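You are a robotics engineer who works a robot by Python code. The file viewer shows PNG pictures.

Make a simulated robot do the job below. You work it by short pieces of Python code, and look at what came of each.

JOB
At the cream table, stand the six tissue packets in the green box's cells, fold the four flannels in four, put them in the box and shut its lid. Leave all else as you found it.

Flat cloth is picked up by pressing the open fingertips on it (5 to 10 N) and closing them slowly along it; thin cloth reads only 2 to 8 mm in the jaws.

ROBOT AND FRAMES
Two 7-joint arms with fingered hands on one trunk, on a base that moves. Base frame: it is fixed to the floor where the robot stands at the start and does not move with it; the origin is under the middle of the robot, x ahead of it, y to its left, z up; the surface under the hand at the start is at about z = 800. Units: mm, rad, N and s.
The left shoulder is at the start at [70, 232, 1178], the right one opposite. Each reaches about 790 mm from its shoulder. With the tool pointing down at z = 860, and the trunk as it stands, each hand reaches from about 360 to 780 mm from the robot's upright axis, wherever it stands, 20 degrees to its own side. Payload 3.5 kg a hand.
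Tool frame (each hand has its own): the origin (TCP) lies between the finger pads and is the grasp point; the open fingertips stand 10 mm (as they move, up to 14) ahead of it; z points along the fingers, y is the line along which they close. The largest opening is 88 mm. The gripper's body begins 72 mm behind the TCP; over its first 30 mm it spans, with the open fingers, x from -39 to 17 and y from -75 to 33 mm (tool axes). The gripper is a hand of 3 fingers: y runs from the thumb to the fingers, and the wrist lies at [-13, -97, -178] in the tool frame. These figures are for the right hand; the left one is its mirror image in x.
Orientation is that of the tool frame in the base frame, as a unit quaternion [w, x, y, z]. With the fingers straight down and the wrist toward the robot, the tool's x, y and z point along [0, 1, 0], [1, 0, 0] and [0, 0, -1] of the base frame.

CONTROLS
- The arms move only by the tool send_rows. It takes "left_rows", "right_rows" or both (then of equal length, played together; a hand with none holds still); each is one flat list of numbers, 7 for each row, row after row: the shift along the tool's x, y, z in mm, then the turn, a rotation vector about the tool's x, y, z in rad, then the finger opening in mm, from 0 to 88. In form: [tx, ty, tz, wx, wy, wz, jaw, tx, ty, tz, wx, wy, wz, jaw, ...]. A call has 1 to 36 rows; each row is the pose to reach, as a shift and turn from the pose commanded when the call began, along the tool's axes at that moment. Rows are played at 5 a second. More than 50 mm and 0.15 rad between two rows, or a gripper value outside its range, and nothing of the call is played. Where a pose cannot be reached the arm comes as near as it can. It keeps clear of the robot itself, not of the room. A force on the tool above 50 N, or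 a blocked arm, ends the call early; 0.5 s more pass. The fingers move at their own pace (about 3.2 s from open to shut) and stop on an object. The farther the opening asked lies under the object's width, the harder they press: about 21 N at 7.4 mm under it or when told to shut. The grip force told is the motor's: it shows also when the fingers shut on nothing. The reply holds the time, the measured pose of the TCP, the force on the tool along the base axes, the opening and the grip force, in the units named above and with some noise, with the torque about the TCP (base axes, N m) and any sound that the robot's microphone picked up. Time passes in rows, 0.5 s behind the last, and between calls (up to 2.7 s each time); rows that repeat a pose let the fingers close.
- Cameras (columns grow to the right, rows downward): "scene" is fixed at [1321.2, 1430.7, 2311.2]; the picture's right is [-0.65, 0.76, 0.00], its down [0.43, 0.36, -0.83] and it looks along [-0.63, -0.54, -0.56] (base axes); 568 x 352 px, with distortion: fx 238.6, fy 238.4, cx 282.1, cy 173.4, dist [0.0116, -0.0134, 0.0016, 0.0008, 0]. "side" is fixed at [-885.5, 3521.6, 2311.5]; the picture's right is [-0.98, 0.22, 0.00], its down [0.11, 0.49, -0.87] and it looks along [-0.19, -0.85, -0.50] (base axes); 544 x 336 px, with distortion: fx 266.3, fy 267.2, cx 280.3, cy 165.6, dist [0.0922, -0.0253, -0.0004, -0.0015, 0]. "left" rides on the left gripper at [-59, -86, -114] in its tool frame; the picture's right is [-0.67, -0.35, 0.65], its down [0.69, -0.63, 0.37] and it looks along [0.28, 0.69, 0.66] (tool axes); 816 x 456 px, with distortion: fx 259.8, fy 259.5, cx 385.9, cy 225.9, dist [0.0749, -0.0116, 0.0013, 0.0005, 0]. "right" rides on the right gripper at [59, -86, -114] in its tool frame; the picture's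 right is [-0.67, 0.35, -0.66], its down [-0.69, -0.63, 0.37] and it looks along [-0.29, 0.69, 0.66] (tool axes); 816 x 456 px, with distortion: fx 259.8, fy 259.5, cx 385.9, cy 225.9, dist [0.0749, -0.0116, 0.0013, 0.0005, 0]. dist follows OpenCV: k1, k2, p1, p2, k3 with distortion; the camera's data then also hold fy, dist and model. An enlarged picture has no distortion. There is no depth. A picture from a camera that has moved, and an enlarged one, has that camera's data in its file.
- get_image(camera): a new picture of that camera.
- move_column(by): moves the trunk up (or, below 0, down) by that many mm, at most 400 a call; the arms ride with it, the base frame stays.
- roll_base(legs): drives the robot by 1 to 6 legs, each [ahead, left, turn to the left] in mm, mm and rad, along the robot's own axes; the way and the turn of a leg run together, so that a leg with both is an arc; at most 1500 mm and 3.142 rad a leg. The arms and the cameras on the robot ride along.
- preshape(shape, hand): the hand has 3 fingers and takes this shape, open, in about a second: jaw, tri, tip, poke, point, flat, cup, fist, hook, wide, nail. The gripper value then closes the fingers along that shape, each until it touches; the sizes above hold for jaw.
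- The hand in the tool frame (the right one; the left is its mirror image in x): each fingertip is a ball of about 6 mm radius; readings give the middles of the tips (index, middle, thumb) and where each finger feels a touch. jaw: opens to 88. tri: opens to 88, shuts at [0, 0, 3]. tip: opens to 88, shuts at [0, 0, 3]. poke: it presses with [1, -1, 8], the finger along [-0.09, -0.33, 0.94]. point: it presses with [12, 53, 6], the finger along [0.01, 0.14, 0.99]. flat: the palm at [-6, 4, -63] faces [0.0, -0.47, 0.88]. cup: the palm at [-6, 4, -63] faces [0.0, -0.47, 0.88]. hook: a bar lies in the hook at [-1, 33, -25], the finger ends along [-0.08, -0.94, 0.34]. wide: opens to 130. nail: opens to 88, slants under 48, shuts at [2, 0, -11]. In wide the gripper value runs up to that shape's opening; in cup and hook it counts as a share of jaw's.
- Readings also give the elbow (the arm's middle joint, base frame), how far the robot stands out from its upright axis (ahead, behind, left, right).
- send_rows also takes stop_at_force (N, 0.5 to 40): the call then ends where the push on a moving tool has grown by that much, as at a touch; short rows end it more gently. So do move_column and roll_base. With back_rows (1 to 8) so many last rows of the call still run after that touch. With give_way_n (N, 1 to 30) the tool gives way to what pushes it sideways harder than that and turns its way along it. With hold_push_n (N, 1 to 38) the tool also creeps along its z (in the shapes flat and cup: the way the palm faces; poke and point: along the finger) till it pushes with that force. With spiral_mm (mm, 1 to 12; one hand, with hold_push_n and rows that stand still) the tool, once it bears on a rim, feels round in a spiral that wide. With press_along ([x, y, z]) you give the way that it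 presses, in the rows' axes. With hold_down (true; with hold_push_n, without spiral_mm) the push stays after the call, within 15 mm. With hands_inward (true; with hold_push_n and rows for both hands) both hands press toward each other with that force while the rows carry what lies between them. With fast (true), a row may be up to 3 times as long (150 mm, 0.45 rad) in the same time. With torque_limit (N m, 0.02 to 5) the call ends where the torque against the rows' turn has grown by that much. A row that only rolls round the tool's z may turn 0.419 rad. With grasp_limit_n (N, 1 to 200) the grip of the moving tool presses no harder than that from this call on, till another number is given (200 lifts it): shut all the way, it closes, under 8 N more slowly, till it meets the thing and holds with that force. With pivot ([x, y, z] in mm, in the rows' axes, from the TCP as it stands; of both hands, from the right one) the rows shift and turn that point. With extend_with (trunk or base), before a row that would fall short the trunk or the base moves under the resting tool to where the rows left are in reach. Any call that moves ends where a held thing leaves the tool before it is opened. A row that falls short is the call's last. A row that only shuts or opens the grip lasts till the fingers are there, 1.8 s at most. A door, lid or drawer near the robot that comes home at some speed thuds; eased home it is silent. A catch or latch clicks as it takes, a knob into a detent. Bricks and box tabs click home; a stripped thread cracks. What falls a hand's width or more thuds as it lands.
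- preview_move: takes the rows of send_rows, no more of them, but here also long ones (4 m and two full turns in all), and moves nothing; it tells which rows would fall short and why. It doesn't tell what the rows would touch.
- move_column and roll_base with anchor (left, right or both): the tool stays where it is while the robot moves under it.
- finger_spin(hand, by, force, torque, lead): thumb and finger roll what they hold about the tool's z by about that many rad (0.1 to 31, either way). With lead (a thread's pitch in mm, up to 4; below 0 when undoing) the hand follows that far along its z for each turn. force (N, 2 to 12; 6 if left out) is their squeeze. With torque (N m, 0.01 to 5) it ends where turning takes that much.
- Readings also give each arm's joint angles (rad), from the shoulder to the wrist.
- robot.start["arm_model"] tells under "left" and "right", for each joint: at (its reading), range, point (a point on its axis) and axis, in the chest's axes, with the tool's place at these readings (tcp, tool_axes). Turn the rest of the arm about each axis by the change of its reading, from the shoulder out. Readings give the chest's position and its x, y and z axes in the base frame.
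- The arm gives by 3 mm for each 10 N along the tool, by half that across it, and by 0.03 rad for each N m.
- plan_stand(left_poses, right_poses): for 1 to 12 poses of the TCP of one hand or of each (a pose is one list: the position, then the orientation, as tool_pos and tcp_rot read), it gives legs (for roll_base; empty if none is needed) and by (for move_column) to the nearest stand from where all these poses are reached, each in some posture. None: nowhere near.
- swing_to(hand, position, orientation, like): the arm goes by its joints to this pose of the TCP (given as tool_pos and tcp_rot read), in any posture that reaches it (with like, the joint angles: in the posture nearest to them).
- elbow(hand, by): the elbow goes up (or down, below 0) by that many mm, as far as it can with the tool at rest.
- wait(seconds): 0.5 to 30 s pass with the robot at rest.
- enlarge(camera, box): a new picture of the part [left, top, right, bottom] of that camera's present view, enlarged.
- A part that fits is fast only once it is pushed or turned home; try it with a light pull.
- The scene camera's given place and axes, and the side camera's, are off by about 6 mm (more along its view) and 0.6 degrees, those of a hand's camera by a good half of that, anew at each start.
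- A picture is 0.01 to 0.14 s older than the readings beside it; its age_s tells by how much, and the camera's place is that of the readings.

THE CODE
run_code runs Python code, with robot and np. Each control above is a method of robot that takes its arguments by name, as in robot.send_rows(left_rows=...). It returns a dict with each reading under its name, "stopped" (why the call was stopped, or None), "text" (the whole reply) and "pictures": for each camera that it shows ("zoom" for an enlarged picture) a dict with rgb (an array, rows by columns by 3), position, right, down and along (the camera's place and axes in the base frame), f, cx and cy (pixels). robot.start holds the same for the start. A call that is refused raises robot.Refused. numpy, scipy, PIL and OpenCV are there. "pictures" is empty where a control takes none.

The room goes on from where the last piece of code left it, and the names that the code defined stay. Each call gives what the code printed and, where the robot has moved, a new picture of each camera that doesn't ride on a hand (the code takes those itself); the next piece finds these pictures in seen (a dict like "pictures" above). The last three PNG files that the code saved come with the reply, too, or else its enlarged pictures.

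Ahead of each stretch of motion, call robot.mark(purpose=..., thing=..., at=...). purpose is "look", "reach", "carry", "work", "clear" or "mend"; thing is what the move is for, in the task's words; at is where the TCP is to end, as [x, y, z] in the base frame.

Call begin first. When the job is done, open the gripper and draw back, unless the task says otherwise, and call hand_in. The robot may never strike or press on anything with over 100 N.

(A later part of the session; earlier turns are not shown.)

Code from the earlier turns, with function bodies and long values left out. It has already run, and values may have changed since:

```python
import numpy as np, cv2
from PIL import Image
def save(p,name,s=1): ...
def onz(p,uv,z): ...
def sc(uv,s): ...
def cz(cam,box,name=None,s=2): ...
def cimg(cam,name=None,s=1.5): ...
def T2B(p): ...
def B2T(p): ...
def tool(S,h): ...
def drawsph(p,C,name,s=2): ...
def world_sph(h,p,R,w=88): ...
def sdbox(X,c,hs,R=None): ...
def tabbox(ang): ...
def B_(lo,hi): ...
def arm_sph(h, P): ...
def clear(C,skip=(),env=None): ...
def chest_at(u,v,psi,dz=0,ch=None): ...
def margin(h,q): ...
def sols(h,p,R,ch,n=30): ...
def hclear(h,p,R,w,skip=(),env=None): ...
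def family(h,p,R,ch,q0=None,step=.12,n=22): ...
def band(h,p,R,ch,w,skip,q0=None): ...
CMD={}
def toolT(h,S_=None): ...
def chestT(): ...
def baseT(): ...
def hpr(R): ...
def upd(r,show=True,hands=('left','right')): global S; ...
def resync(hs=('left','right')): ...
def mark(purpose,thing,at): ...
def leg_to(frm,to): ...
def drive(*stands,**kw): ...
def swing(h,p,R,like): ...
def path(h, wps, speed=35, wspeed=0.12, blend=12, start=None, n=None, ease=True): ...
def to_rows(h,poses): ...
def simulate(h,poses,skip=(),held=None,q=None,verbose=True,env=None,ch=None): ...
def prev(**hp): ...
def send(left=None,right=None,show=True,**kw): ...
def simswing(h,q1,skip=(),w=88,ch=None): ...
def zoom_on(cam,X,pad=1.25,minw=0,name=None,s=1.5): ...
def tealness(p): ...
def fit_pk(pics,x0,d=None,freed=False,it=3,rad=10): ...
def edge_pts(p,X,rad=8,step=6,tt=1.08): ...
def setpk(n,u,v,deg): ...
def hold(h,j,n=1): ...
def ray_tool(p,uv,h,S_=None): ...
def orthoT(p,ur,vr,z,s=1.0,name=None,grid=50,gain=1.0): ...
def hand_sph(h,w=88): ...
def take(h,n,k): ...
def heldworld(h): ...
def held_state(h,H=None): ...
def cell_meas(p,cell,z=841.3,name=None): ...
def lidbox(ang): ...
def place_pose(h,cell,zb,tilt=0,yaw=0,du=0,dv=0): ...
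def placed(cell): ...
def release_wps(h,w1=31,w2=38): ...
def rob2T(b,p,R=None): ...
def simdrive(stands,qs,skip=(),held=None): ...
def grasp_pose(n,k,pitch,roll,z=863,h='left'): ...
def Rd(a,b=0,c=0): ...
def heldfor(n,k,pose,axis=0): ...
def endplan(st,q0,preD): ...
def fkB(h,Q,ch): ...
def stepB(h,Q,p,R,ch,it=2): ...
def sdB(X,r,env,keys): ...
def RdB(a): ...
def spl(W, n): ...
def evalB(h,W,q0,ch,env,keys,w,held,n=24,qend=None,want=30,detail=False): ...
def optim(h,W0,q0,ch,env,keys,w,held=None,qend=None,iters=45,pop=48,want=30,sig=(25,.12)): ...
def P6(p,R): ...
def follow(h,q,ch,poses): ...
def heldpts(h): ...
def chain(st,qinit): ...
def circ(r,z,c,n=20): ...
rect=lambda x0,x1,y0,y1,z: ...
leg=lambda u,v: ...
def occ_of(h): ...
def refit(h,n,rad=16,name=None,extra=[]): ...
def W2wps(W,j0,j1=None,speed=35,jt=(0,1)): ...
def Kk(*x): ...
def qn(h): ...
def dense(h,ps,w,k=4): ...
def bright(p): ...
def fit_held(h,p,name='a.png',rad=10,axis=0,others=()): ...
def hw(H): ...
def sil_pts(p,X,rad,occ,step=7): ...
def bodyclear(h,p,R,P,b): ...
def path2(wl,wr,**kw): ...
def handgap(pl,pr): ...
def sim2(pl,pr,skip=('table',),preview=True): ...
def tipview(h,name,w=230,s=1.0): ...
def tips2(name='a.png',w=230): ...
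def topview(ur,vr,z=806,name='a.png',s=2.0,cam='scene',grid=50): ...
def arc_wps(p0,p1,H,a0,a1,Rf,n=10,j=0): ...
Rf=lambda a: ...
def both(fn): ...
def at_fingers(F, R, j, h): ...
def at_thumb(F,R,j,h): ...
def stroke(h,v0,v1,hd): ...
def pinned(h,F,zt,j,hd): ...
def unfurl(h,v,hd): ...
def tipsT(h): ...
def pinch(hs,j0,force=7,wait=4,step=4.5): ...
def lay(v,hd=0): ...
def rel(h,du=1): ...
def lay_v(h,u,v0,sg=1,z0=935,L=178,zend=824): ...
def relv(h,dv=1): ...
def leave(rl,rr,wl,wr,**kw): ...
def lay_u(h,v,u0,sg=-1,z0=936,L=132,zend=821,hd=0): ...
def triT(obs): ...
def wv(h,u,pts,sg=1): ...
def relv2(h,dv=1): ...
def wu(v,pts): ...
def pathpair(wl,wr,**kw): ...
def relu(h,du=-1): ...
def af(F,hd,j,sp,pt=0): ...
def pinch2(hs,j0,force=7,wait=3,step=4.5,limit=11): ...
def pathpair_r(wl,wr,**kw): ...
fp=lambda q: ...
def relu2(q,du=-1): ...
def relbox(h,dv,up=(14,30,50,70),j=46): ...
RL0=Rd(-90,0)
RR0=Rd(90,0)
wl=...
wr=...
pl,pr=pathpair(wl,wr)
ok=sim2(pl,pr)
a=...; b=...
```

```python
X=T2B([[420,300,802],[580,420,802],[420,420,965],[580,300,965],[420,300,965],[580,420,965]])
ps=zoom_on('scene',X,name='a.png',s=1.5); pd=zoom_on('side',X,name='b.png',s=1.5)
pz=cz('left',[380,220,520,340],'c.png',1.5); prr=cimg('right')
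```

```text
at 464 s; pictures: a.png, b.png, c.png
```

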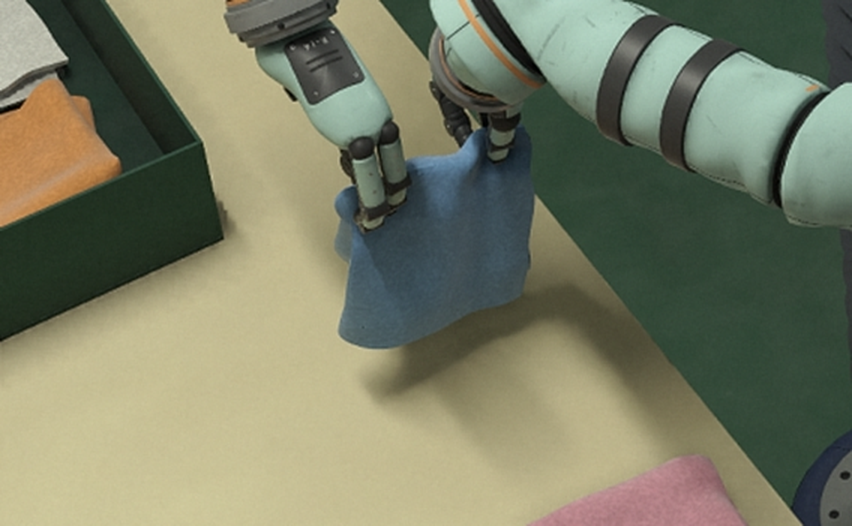

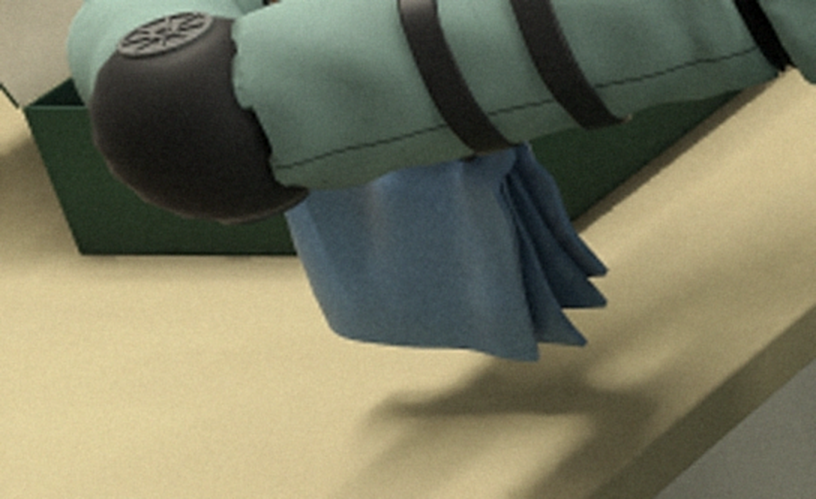

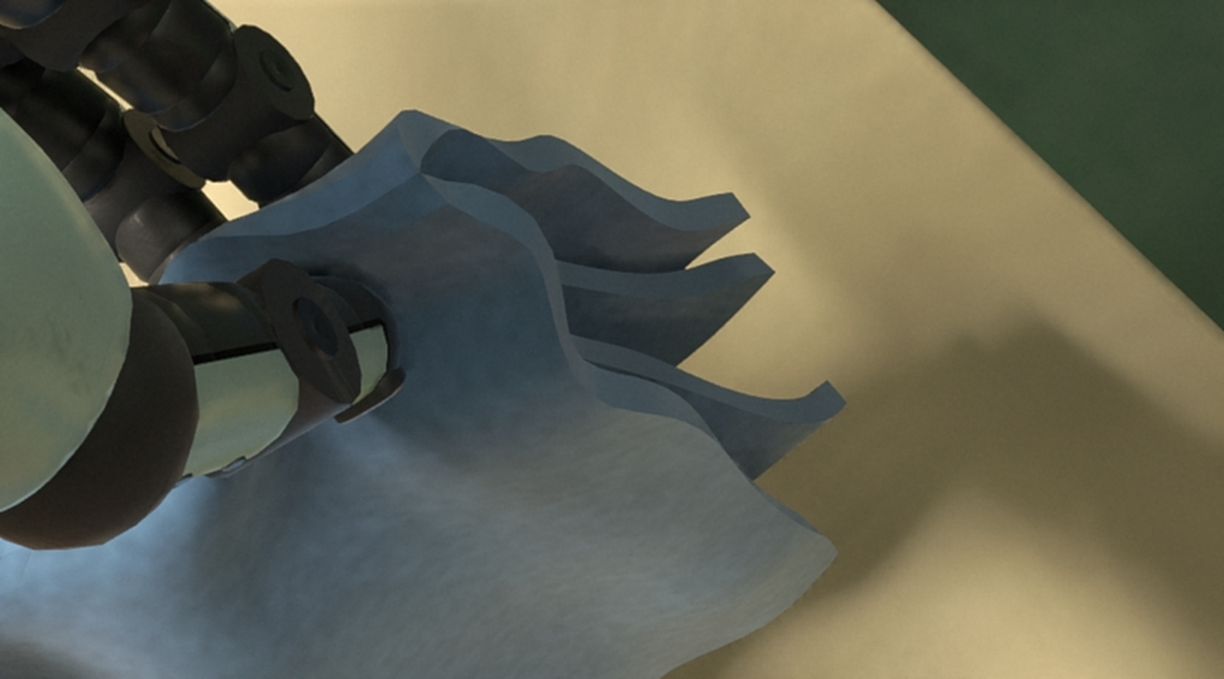

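```python
for s_,l_ in [((537,359),(836,548)),((586,344),(837,393)),((606,305),(765,262)),((606,272),(741,205))]:
    print(triT([(pd,sc(s_,1.5)),(pz,sc(l_,1.5))]))
pl_=cimg('left')
print('far lead',triT([(pd,sc((340,336),1.5)),(ps,sc((350,345),1.5))]))
print('far trail',triT([(prr,(250,848-456)),(ps,sc((342,262),1.5))]))
save(bright(prr),'a.png',1.5)
zoom_on('scene',T2B([[577,-200,802],[819,178,802],[577,178,889],[819,-200,889]]),name='b.png',s=2,pad=1.05)
```

```text
(array([457.9, 366.1, 836.1]), array([0.2, 0.2]))
(array([443.3, 347.9, 835.5]), array([0.6, 0.6]))
(array([437.2, 331.3, 850. ]), array([0.3, 0.3]))
(array([431.4, 331.5, 869. ]), array([0.6, 0.6]))
far lead (array([565.4, 350.1, 842.3]), array([1.8, 1.8]))
far trail (array([543.8, 291.6, 853.6]), array([1.7, 1.7]))
at 464 s; pictures: a.png, b.png
```

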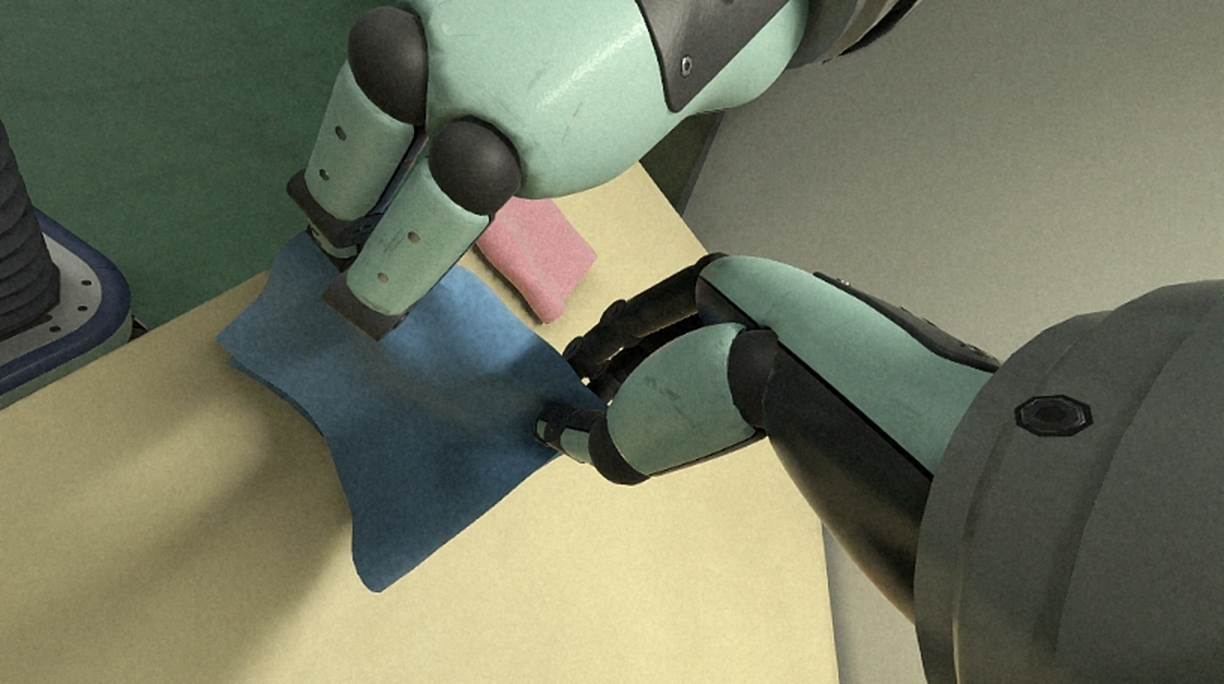

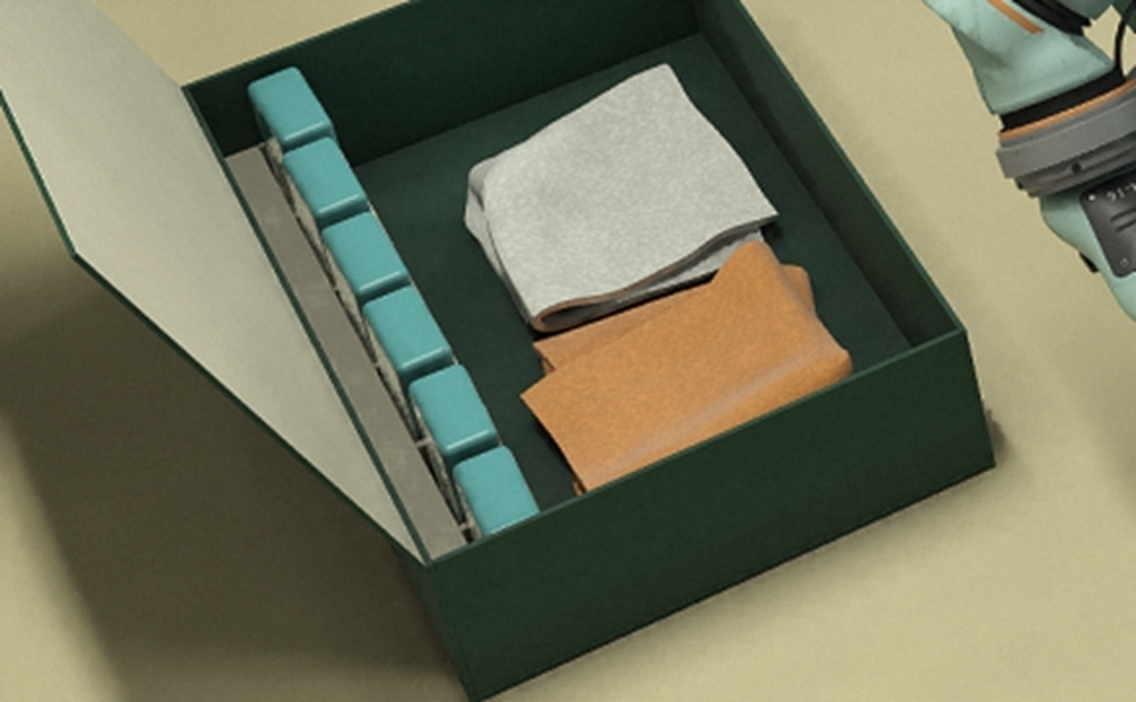

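```python
for v in (100,106,112):
    for pt in (0,10,15,20,25,30):
        o=[]
        for h,u in (('left',636),('right',714)):
            w=wv(h,u,[(v,850,pt,10)],1)[0]
            o.append([clear(world_sph(h,w[0],w[1],j),('table',))[:2] for j in (8,38)])
        print(v,pt,o)
```

```text
100 0 [[(31.8, 'bl'), (28.3, 'bl')], [(30.6, 'bl'), (24.0, 'bl')]]
100 10 [[(24.1, 'bl'), (20.6, 'bl')], [(27.5, 'bl'), (20.7, 'bl')]]
100 15 [[(19.4, 'bl'), (17.4, 'bl')], [(24.2, 'bl'), (19.5, 'bl')]]
100 20 [[(12.7, 'bl'), (12.7, 'bl')], [(21.3, 'bl'), (18.1, 'bl')]]
100 25 [[(6.0, 'bl'), (6.0, 'bl')], [(16.5, 'bl'), (15.6, 'bl')]]
100 30 [[(-0.5, 'bl'), (-0.5, 'bl')], [(10.7, 'bl'), (10.7, 'bl')]]
106 0 [[(25.9, 'bl'), (22.4, 'bl')], [(24.6, 'bl'), (18.0, 'bl')]]
106 10 [[(18.1, 'bl'), (14.6, 'bl')], [(21.5, 'bl'), (14.7, 'bl')]]
106 15 [[(14.8, 'bl'), (11.4, 'bl')], [(18.2, 'bl'), (13.5, 'bl')]]
106 20 [[(8.3, 'bl'), (8.3, 'bl')], [(15.3, 'bl'), (12.1, 'bl')]]
106 25 [[(1.5, 'bl'), (1.5, 'bl')], [(11.3, 'bl'), (9.6, 'bl')]]
106 30 [[(-5.2, 'bl'), (-5.2, 'bl')], [(5.3, 'bl'), (5.3, 'bl')]]
112 0 [[(20.0, 'bl'), (16.5, 'bl')], [(18.6, 'bl'), (12.0, 'bl')]]
112 10 [[(12.1, 'bl'), (8.6, 'bl')], [(15.5, 'bl'), (8.7, 'bl')]]
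112 15 [[(8.8, 'bl'), (5.4, 'bl')], [(12.2, 'bl'), (7.5, 'bl')]]
112 20 [[(4.6, 'bl'), (2.5, 'bl')], [(9.3, 'bl'), (6.1, 'bl')]]
112 25 [[(-1.9, 'bl'), (-1.9, 'bl')], [(6.6, 'bl'), (3.6, 'bl')]]
112 30 [[(-8.2, 'bl'), (-8.2, 'bl')], [(0.3, 'bl'), (0.3, 'bl')]]
at 464 s; pictures: none, as the robot has not moved
```

```python
wl=[(np.array([459,325,1010]),RL0,0,28),(np.array([459,286,1036]),RL0,0,24)]
wr=[(np.array([536.5,325,1010]),RR0,0,28),(np.array([536.5,286,1036]),RR0,0,24)]
pl,pr=pathpair(wl,wr)
ql=simulate('left',pl,('table',)); qr=simulate('right',pr,('table',)); print(handgap(pl,pr))
simdrive([(152,58,0)],{'left':ql,'right':qr})
ptsB2=[(12,985,2,22),(17,948,6,12),(34,930,9,10),(56,911,11,10),(77,890,13,10),(94,868,15,9),(105,851,15,6)]
ch=chest_at(152,58,0)
for h,u,q in (('left',636,ql),('right',713.5,qr)):
    st=(np.array([u,12,1036.]),Rd(-90 if h=='left' else 90,0),0)
    p=path(h,wv(h,u,ptsB2,1),start=st)
    simulate(h,p,('table',),q=q,ch=ch)
```

```text
sim left: n=6 hand (189.8, 'bl', 10, 0) arm (359.2, 'bf', 10, 0) held (1000000000.0,) ikerr 0.0 margin 0.69 q [ 1.6   0.66 -1.11  1.54  2.18 -1.31 -0.03] el [ 345.  638. 1174.]
sim right: n=6 hand (169.6, 'bl', 13, 0) arm (213.7, 'bf', 9, 0) held (1000000000.0,) ikerr 0.0 margin 0.59 q [ 1.45  0.66 -0.85  1.24  2.27 -1.65 -0.25] el [ 337.   10. 1139.]
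22
left (137.5, 'bf', 0, [99.1, 140.1, -0.0])
right (133.0, 'lid', 1, [152.0, 58.0, 0.0])
body (43.0, 'table', 2, [152.0, 58.0, 0.0])
sim left: n=22 hand (16.4, 'bl', 15, 21) arm (97.2, 'bl', 10, 21) held (1000000000.0,) ikerr 0.0 margin 0.7 q [ 0.98  0.76 -0.95  1.55  2.11 -1.04 -0.7 ] el [ 445.  446. 1024.]
sim right: n=22 hand (20.1, 'bl', 6, 21) arm (117.7, 'lid', 10, 21) held (1000000000.0,) ikerr 0.0 margin 0.58 q [ 1.42  0.18 -1.06  0.76  1.88 -1.46 -0.4 ] el [ 510. -129. 1079.]
at 464 s; pictures: none, as the robot has not moved
```

```python
mark('carry','blue flannel',[675,105,851])
if sim2(pl,pr):
    send(left=pl,right=pr)
    drive((152,58,0))
    for h in ('left','right'): CMD[h][2]=0
    X=T2B([[590,-80,802],[770,130,802],[590,130,1045],[770,-80,1045],[590,-80,1045],[770,130,1045]])
    ps=zoom_on('scene',X,name='a.png',s=1.5,pad=1.1); pd=zoom_on('side',X,name='b.png',s=1.5,pad=1.1)
    a=cimg('left'); b=cimg('right'); Image.fromarray(np.vstack([bright(a)['rgb'],bright(b)['rgb']])).save('c.png')
```

```text
sim left: n=6 hand (189.8, 'bl', 10, 0) arm (359.2, 'bf', 10, 0) held (1000000000.0,) ikerr 0.0 margin 0.69 q [ 1.6   0.66 -1.11  1.54  2.18 -1.31 -0.03] el [ 345.  638. 1174.]
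sim right: n=6 hand (169.6, 'bl', 13, 0) arm (213.7, 'bf', 9, 0) held (1000000000.0,) ikerr 0.0 margin 0.59 q [ 1.45  0.66 -0.85  1.24  2.27 -1.65 -0.25] el [ 337.   10. 1139.]
hand gap 22
['every row is in reach']
t 466.2 stopped: None | base [-24.065 331.757  -0.003] chest z 1156.4
   left joints allow a turn about the tool's z of : [1.047, -2.618]
   right joints allow a turn about the tool's z of : [1.396, -0.873]
  left [ 460.7  287.2 1035. ] [-89.9  -0.3  -0.4] w 6.0 gf 20.9 F [ 2.2  0.4 -0.4] q [ 1.6   0.66 -1.11  1.54  2.18 -1.32 -0.03] el [ 342.  638. 1175.]
  right [ 537.3  285.6 1035.5] [89.9 -0.1  0.1] w 9.7 gf 20.6 F [ 1.1 -0.9 -0.3] q [ 1.47  0.67 -0.87  1.25  2.28 -1.64 -0.25] el [ 334.    7. 1144.]
   off target [ 1.7  1.2 -1. ] [0.005 0.007 0.002]
   off target [ 0.8 -0.4 -0.5] [-0.002  0.002 -0.002]
t 469.0 stopped: None | base [145.535  63.532   0.004] chest z 1156.4
  left [ 631.7   20.6 1034.9] [-89.8  -0.3  -0.4] w 5.9 gf 20.9 F [ 2.3 -0.7 -0.9] q [ 1.6   0.66 -1.11  1.54  2.18 -1.32 -0.03] el [ 512.  371. 1175.]
  right [ 708.3   19.3 1035.3] [90.1 -0.   0.1] w 9.7 gf 20.6 F [-0.3  1.2  0. ] q [ 1.47  0.67 -0.87  1.25  2.28 -1.64 -0.25] el [ 506. -259. 1144.]
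at 470 s; pictures: scene, side, a.png, b.png, c.png
```

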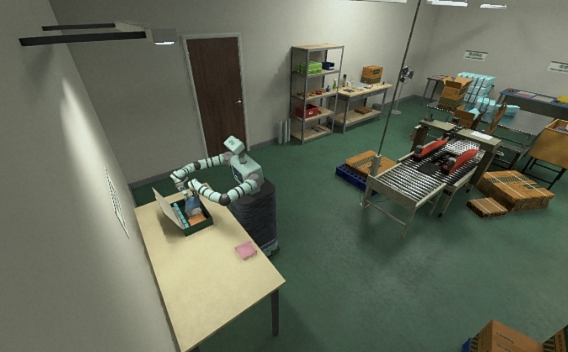

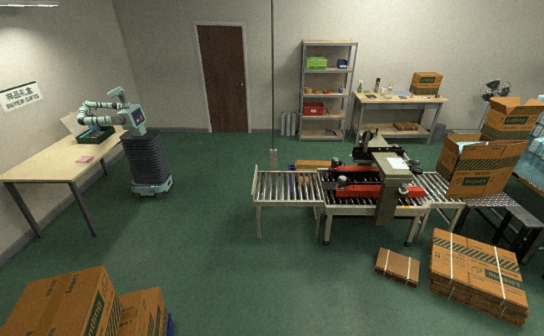

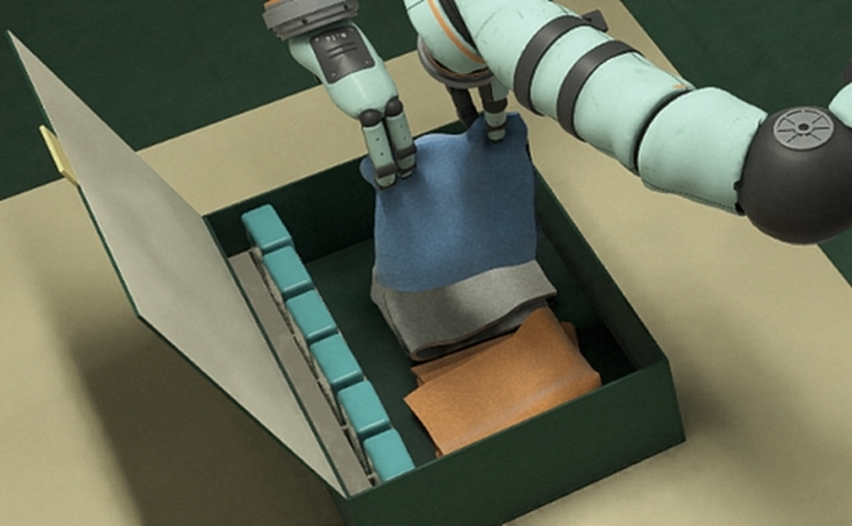

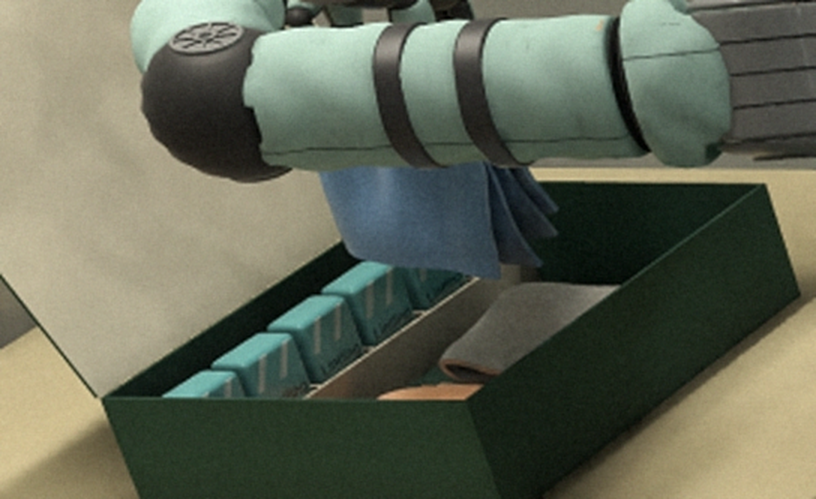

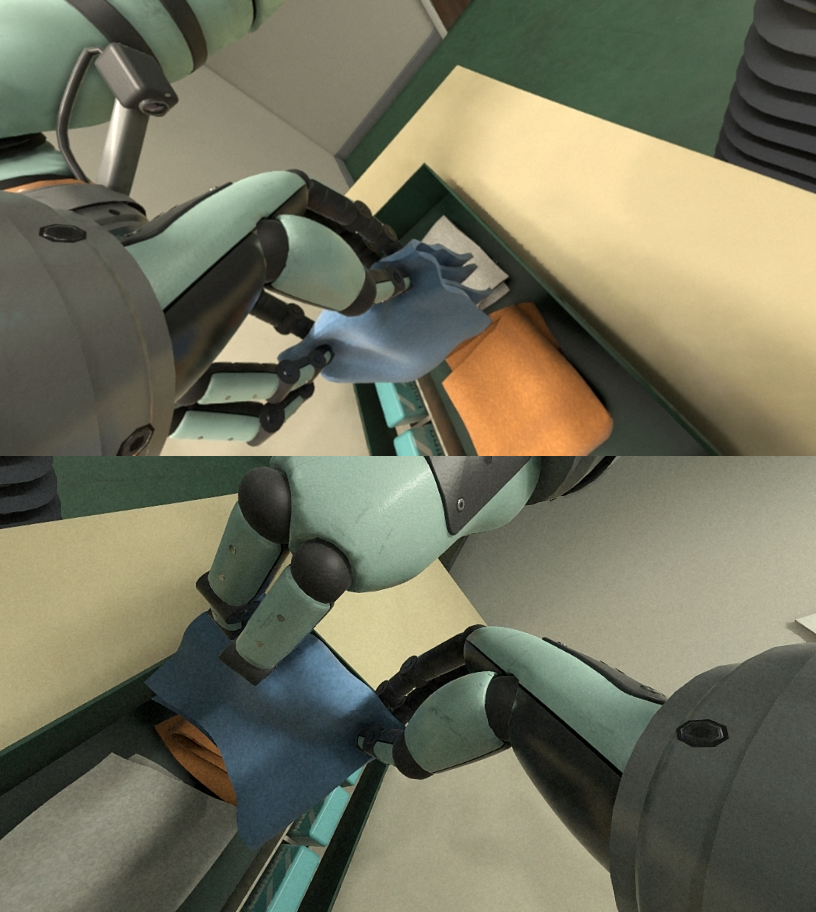

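```python
ptsB2=[(13,990,2,22),(16,953,7,12),(32,934,10,10),(54,914,12,10),(76,892,13,10),(94,870,15,9),(105,853,15,6)]
PL,PR=pathpair(wv('left',635,ptsB2,1),wv('right',712,ptsB2,1))
print(len(PL),[p[0].round().tolist() for p in PL])
k=int(np.argmin([abs(p[0][2]-912) for p in PL]))+1
if sim2(PL,PR):
    send(left=PL[:k],right=PR[:k])
    X=T2B([[590,-80,802],[770,130,802],[590,130,945],[770,-80,945],[590,-80,945],[770,130,945]])
    ps=zoom_on('scene',X,name='a.png',s=1.5,pad=1.1); pd=zoom_on('side',X,name='b.png',s=1.5,pad=1.1)
    a=cimg('left'); b=cimg('right'); Image.fromarray(np.vstack([bright(a)['rgb'],bright(b)['rgb']])).save('c.png')
```

```text
22 [[632.0, 19.0, 1024.0], [634.0, 15.0, 1004.0], [635.0, 13.0, 986.0], [635.0, 14.0, 975.0], [635.0, 15.0, 963.0], [635.0, 17.0, 952.0], [635.0, 23.0, 945.0], [635.0, 29.0, 937.0], [635.0, 36.0, 930.0], [635.0, 43.0, 924.0], [635.0, 50.0, 917.0], [635.0, 57.0, 911.0], [635.0, 64.0, 904.0], [635.0, 71.0, 897.0], [635.0, 77.0, 890.0], [635.0, 83.0, 883.0], [635.0, 89.0, 877.0], [635.0, 94.0, 870.0], [635.0, 97.0, 865.0], [635.0, 100.0, 860.0], [635.0, 103.0, 855.0], [635.0, 105.0, 853.0]]
sim left: n=22 hand (16.7, 'bl', 14, 21) arm (98.6, 'bl', 10, 21) held (1000000000.0,) ikerr 0.0 margin 0.71 q [ 0.99  0.74 -0.95  1.53  2.09 -1.04 -0.69] el [ 445.  447. 1024.]
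sim right: n=22 hand (20.1, 'bl', 6, 21) arm (120.0, 'lid', 10, 21) held (1000000000.0,) ikerr 0.0 margin 0.6 q [ 1.42  0.2  -1.07  0.77  1.91 -1.45 -0.41] el [ 507. -128. 1081.]
hand gap 21
['every row is in reach']
t 473.7 stopped: None | base [145.438  63.51    0.004] chest z 1156.5
   left joints allow a turn about the tool's z of : [1.222, -2.269]
   right joints allow a turn about the tool's z of : [1.396, -0.524]
  left [634.9  58.3 910.6] [-90.2  12.1   0.1] w 5.7 gf 21.0 F [ 1.7 -1.2  0.8] q [ 1.17  0.71 -1.01  1.6   2.02 -1.06 -0.42] el [ 474.  423. 1062.]
  right [711.8  58.2 910.2] [ 89.9 -12.3  -0.3] w 7.0 gf 20.8 F [-0.4 -0.8 -0.9] q [ 1.41  0.44 -1.02  1.08  2.   -1.55 -0.29] el [ 511. -197. 1099.]
   off target [-0.1  1.  -0. ] [ 0.    -0.002 -0.003]
   off target [-0.2  0.9 -0.4] [-0.003 -0.006 -0.001]
at 474 s; pictures: scene, side, a.png, b.png, c.png
```

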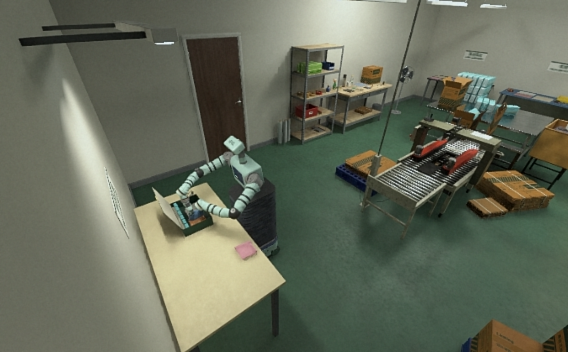

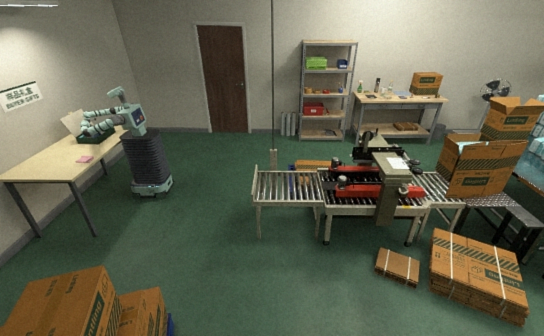

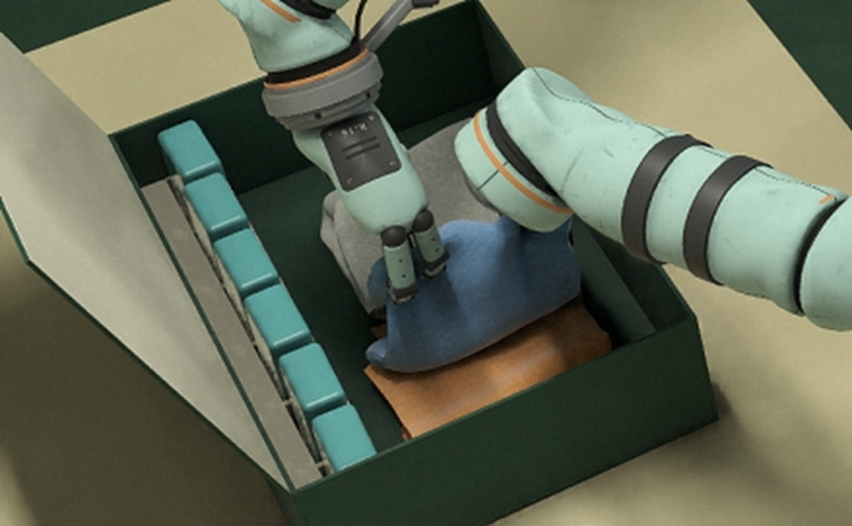

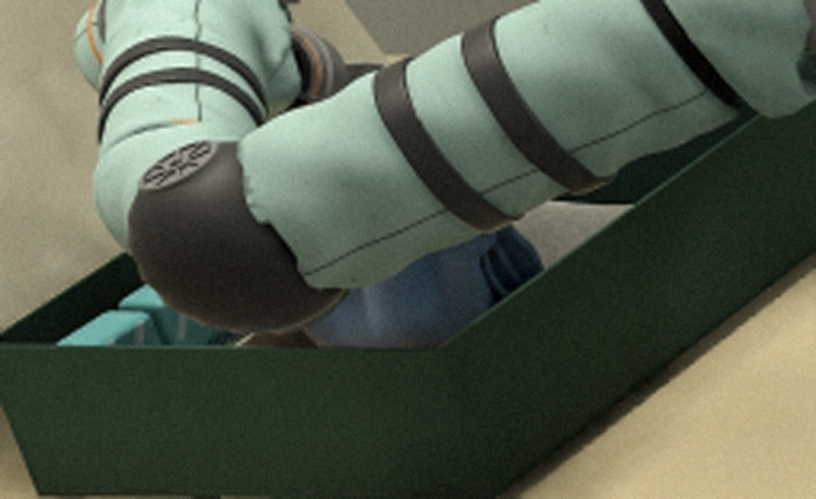

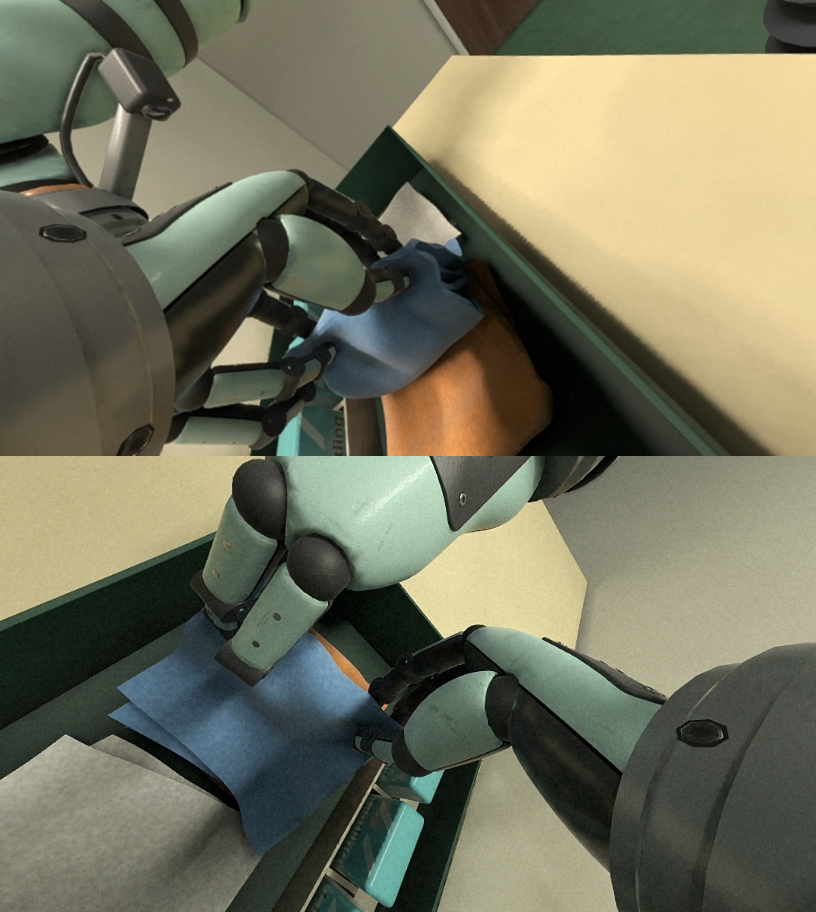

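```python
send(left=PL[k:],right=PR[k:],stop_at_force=None) if False else send(left=PL[k:],right=PR[k:])
X=T2B([[590,-80,802],[770,130,802],[590,130,905],[770,-80,905],[590,-80,905],[770,130,905]])
ps=zoom_on('scene',X,name='a.png',s=1.5,pad=1.1)
a=cimg('left'); b=cimg('right'); save(bright(a),'b.png',1.4); save(bright(b),'c.png',1.4)
print(tipsT('left'),tipsT('right'))
```

```text
t 476.9 stopped: None | base [145.438  63.51    0.004] chest z 1156.5
   left joints allow a turn about the tool's z of : [1.222, -2.618]
   right joints allow a turn about the tool's z of : [1.396, -0.175]
  left [635.  104.8 853.1] [-90.   15.1  -0.2] w 5.7 gf 21.1 F [ 0.8 -1.   2.6] q [ 0.98  0.74 -0.94  1.54  2.08 -1.05 -0.67] el [ 442.  446. 1023.]
  right [712.  105.1 852.9] [ 89.8 -15.   -0.3] w 5.5 gf 21.1 F [-1.8  0.7  1.2] q [ 1.41  0.21 -1.06  0.8   1.88 -1.46 -0.39] el [ 505. -132. 1081.]
   off target [ 0.  -0.2  0.1] [-0.001  0.003 -0.001]
   off target [ 0.   0.1 -0.1] [-0.    -0.005 -0.002]
[[628.1  95.1 852.2]
 [644.4  94.5 852.2]
 [634.  109.9 850.8]] [[701.  110.9 849.7]
 [721.5 112.9 849. ]
 [708.1  95.6 852.4]]
at 477 s; pictures: scene, side, a.png, b.png, c.png
```

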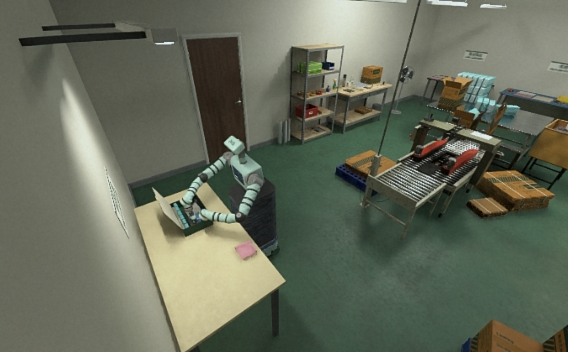

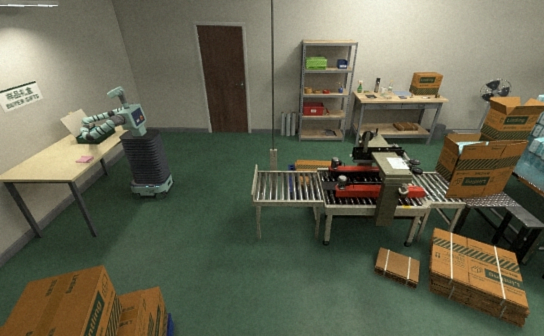

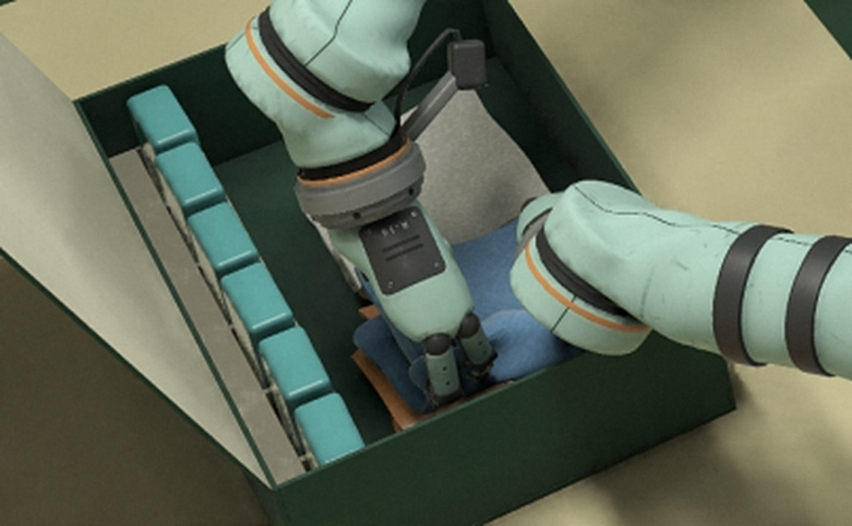

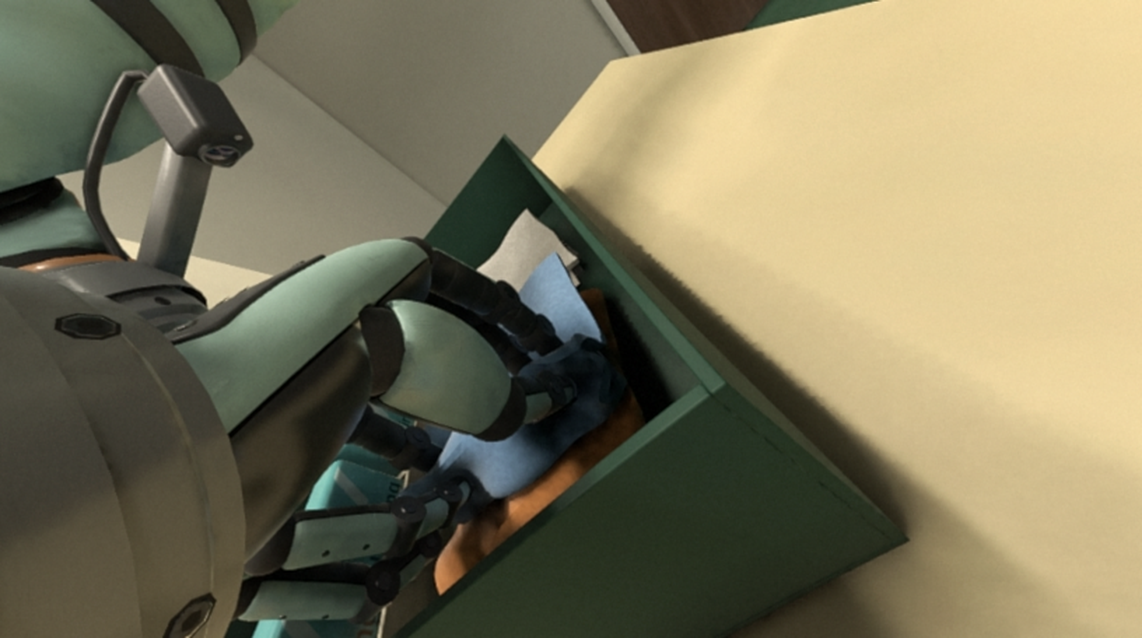

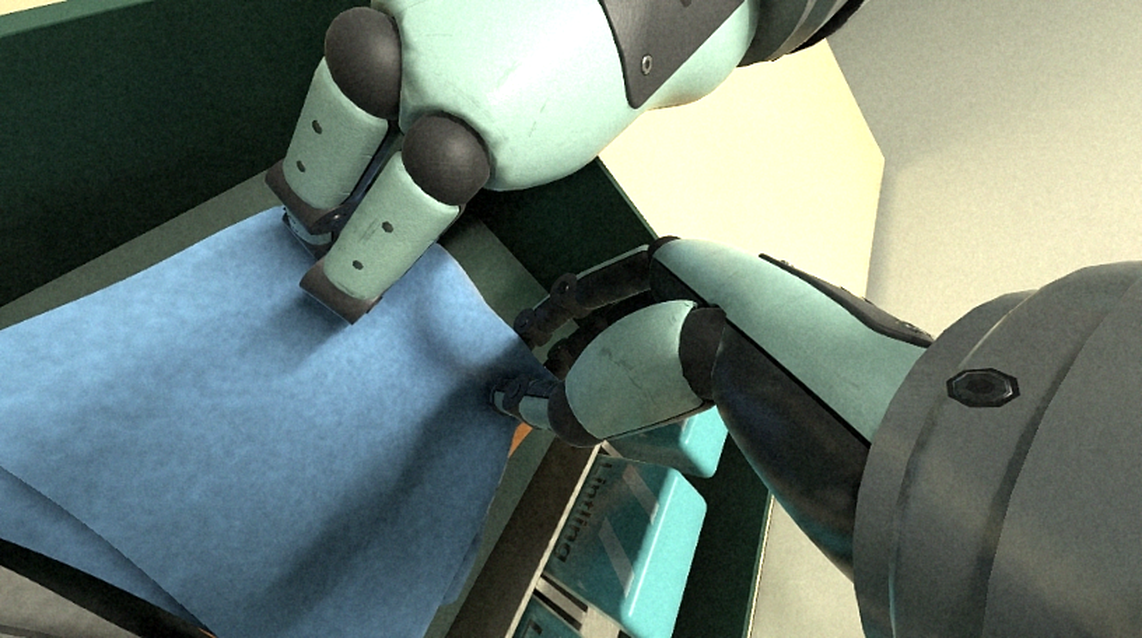

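```python
orthoT(ps,(590,780),(-80,130),838,4.0,'a.png',20)
orthoT(b,(590,780),(-80,130),838,4.0,'b.png',20,1.5)
c=cz('left',[330,150,480,330],'c.png',1.5)
print('far lead', B2T(onz(ps,sc((354,335),1.5),830)), 'trail far', B2T(onz(ps,sc((361,272),1.5),838)))
print('near top', B2T(onz(a,sc((556,254),1.4),843)))
```

```text
far lead [[740.814  24.28  830.   ]] trail far [[721.925 -14.907 838.   ]]
near top [[609.296  -2.498 843.   ]]
at 477 s; pictures: a.png, b.png, c.png
```

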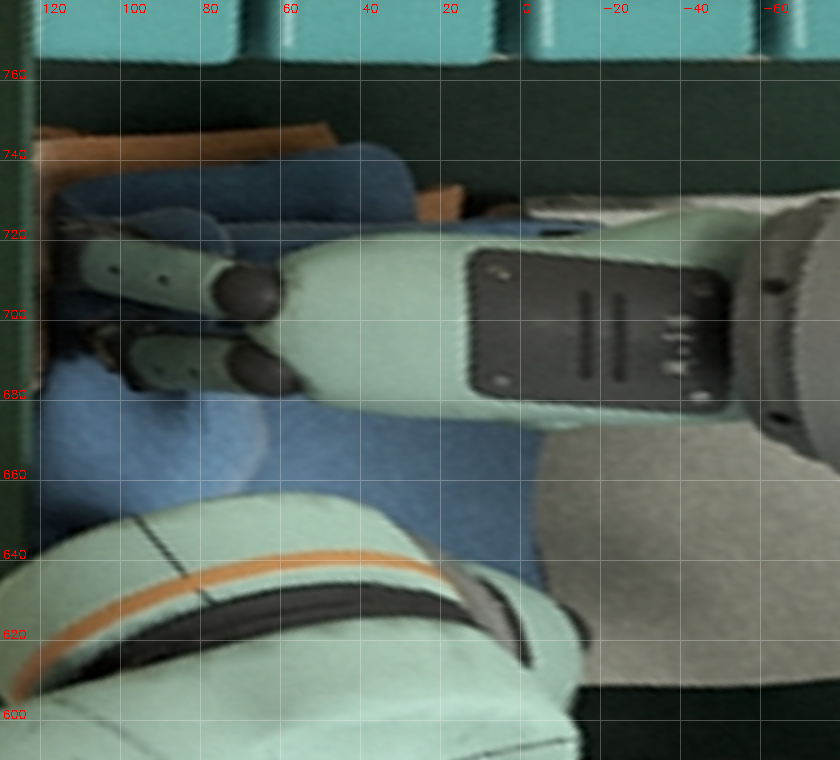

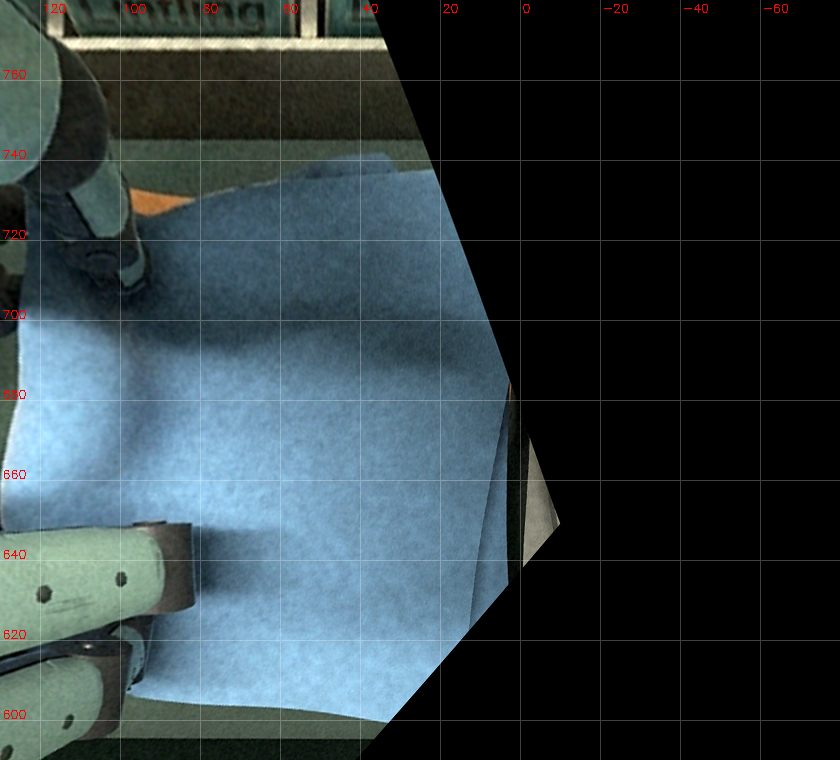

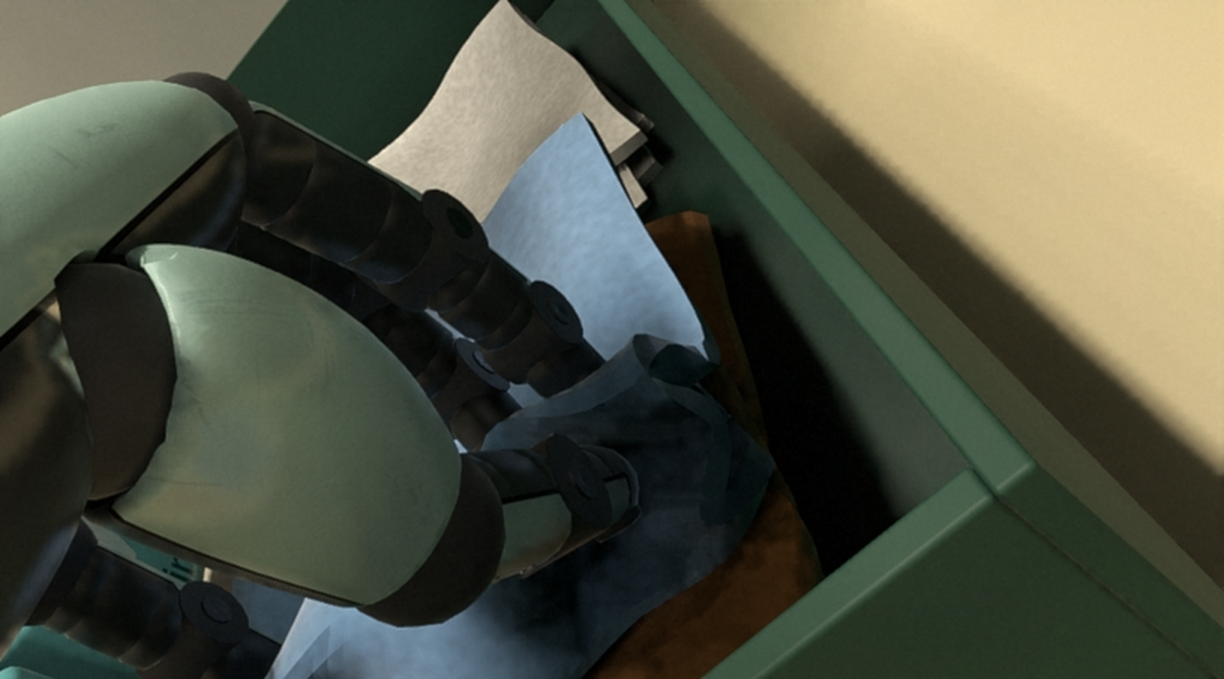

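```python
pl,pr=pathpair(wv('left',635,[(109,853,13,1.4)],1),wv('right',712,[(116.5,853,11,4)],1))
print(len(pl))
if sim2(pl,pr):
    send(left=pl,right=pr)
    ps=zoom_on('scene',X,pad=1.1); a=cimg('left'); b=cimg('right')
    orthoT(ps,(590,780),(-80,130),838,4.0,'a.png',20)
    orthoT(b,(590,780),(-60,150),838,4.0,'b.png',20,1.5)
    save(bright(a),'c.png',1.4)
```

```text
4
sim left: n=4 hand (14.0, 'bl', 14, 3) arm (99.0, 'bl', 10, 0) held (1000000000.0,) ikerr 0.0 margin 0.78 q [ 1.    0.74 -0.96  1.53  2.07 -1.07 -0.64] el [ 447.  448. 1026.]
sim right: n=4 hand (11.3, 'bl', 6, 3) arm (118.8, 'lid', 10, 3) held (1000000000.0,) ikerr 0.0 margin 0.6 q [ 1.4   0.19 -1.02  0.76  1.9  -1.42 -0.46] el [ 504. -127. 1075.]
hand gap 20
['every row is in reach']
t 478.0 stopped: None | base [145.438  63.51    0.004] chest z 1156.5
   left joints allow a turn about the tool's z of : [1.222, -2.443]
   right joints allow a turn about the tool's z of : [1.396, -0.175]
  left [634.6 108.8 853.3] [-89.9  13.    0. ] w 5.7 gf 21.0 F [ 2.6 -0.5  0.1] q [ 1.    0.75 -0.96  1.56  2.06 -1.06 -0.64] el [ 444.  449. 1028.]
  right [712.5 115.4 853. ] [ 90.3 -11.2  -0.2] w 5.3 gf 20.8 F [-0.9 -2.5  1.6] q [ 1.4   0.2  -1.03  0.79  1.89 -1.42 -0.44] el [ 503. -131. 1076.]
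   off target [-0.4 -0.2  0.3] [-0.001 -0.001  0.003]
   off target [ 0.5 -1.1  0. ] [-0.003 -0.003  0.005]
at 478 s; pictures: scene, side, a.png, b.png, c.png
```

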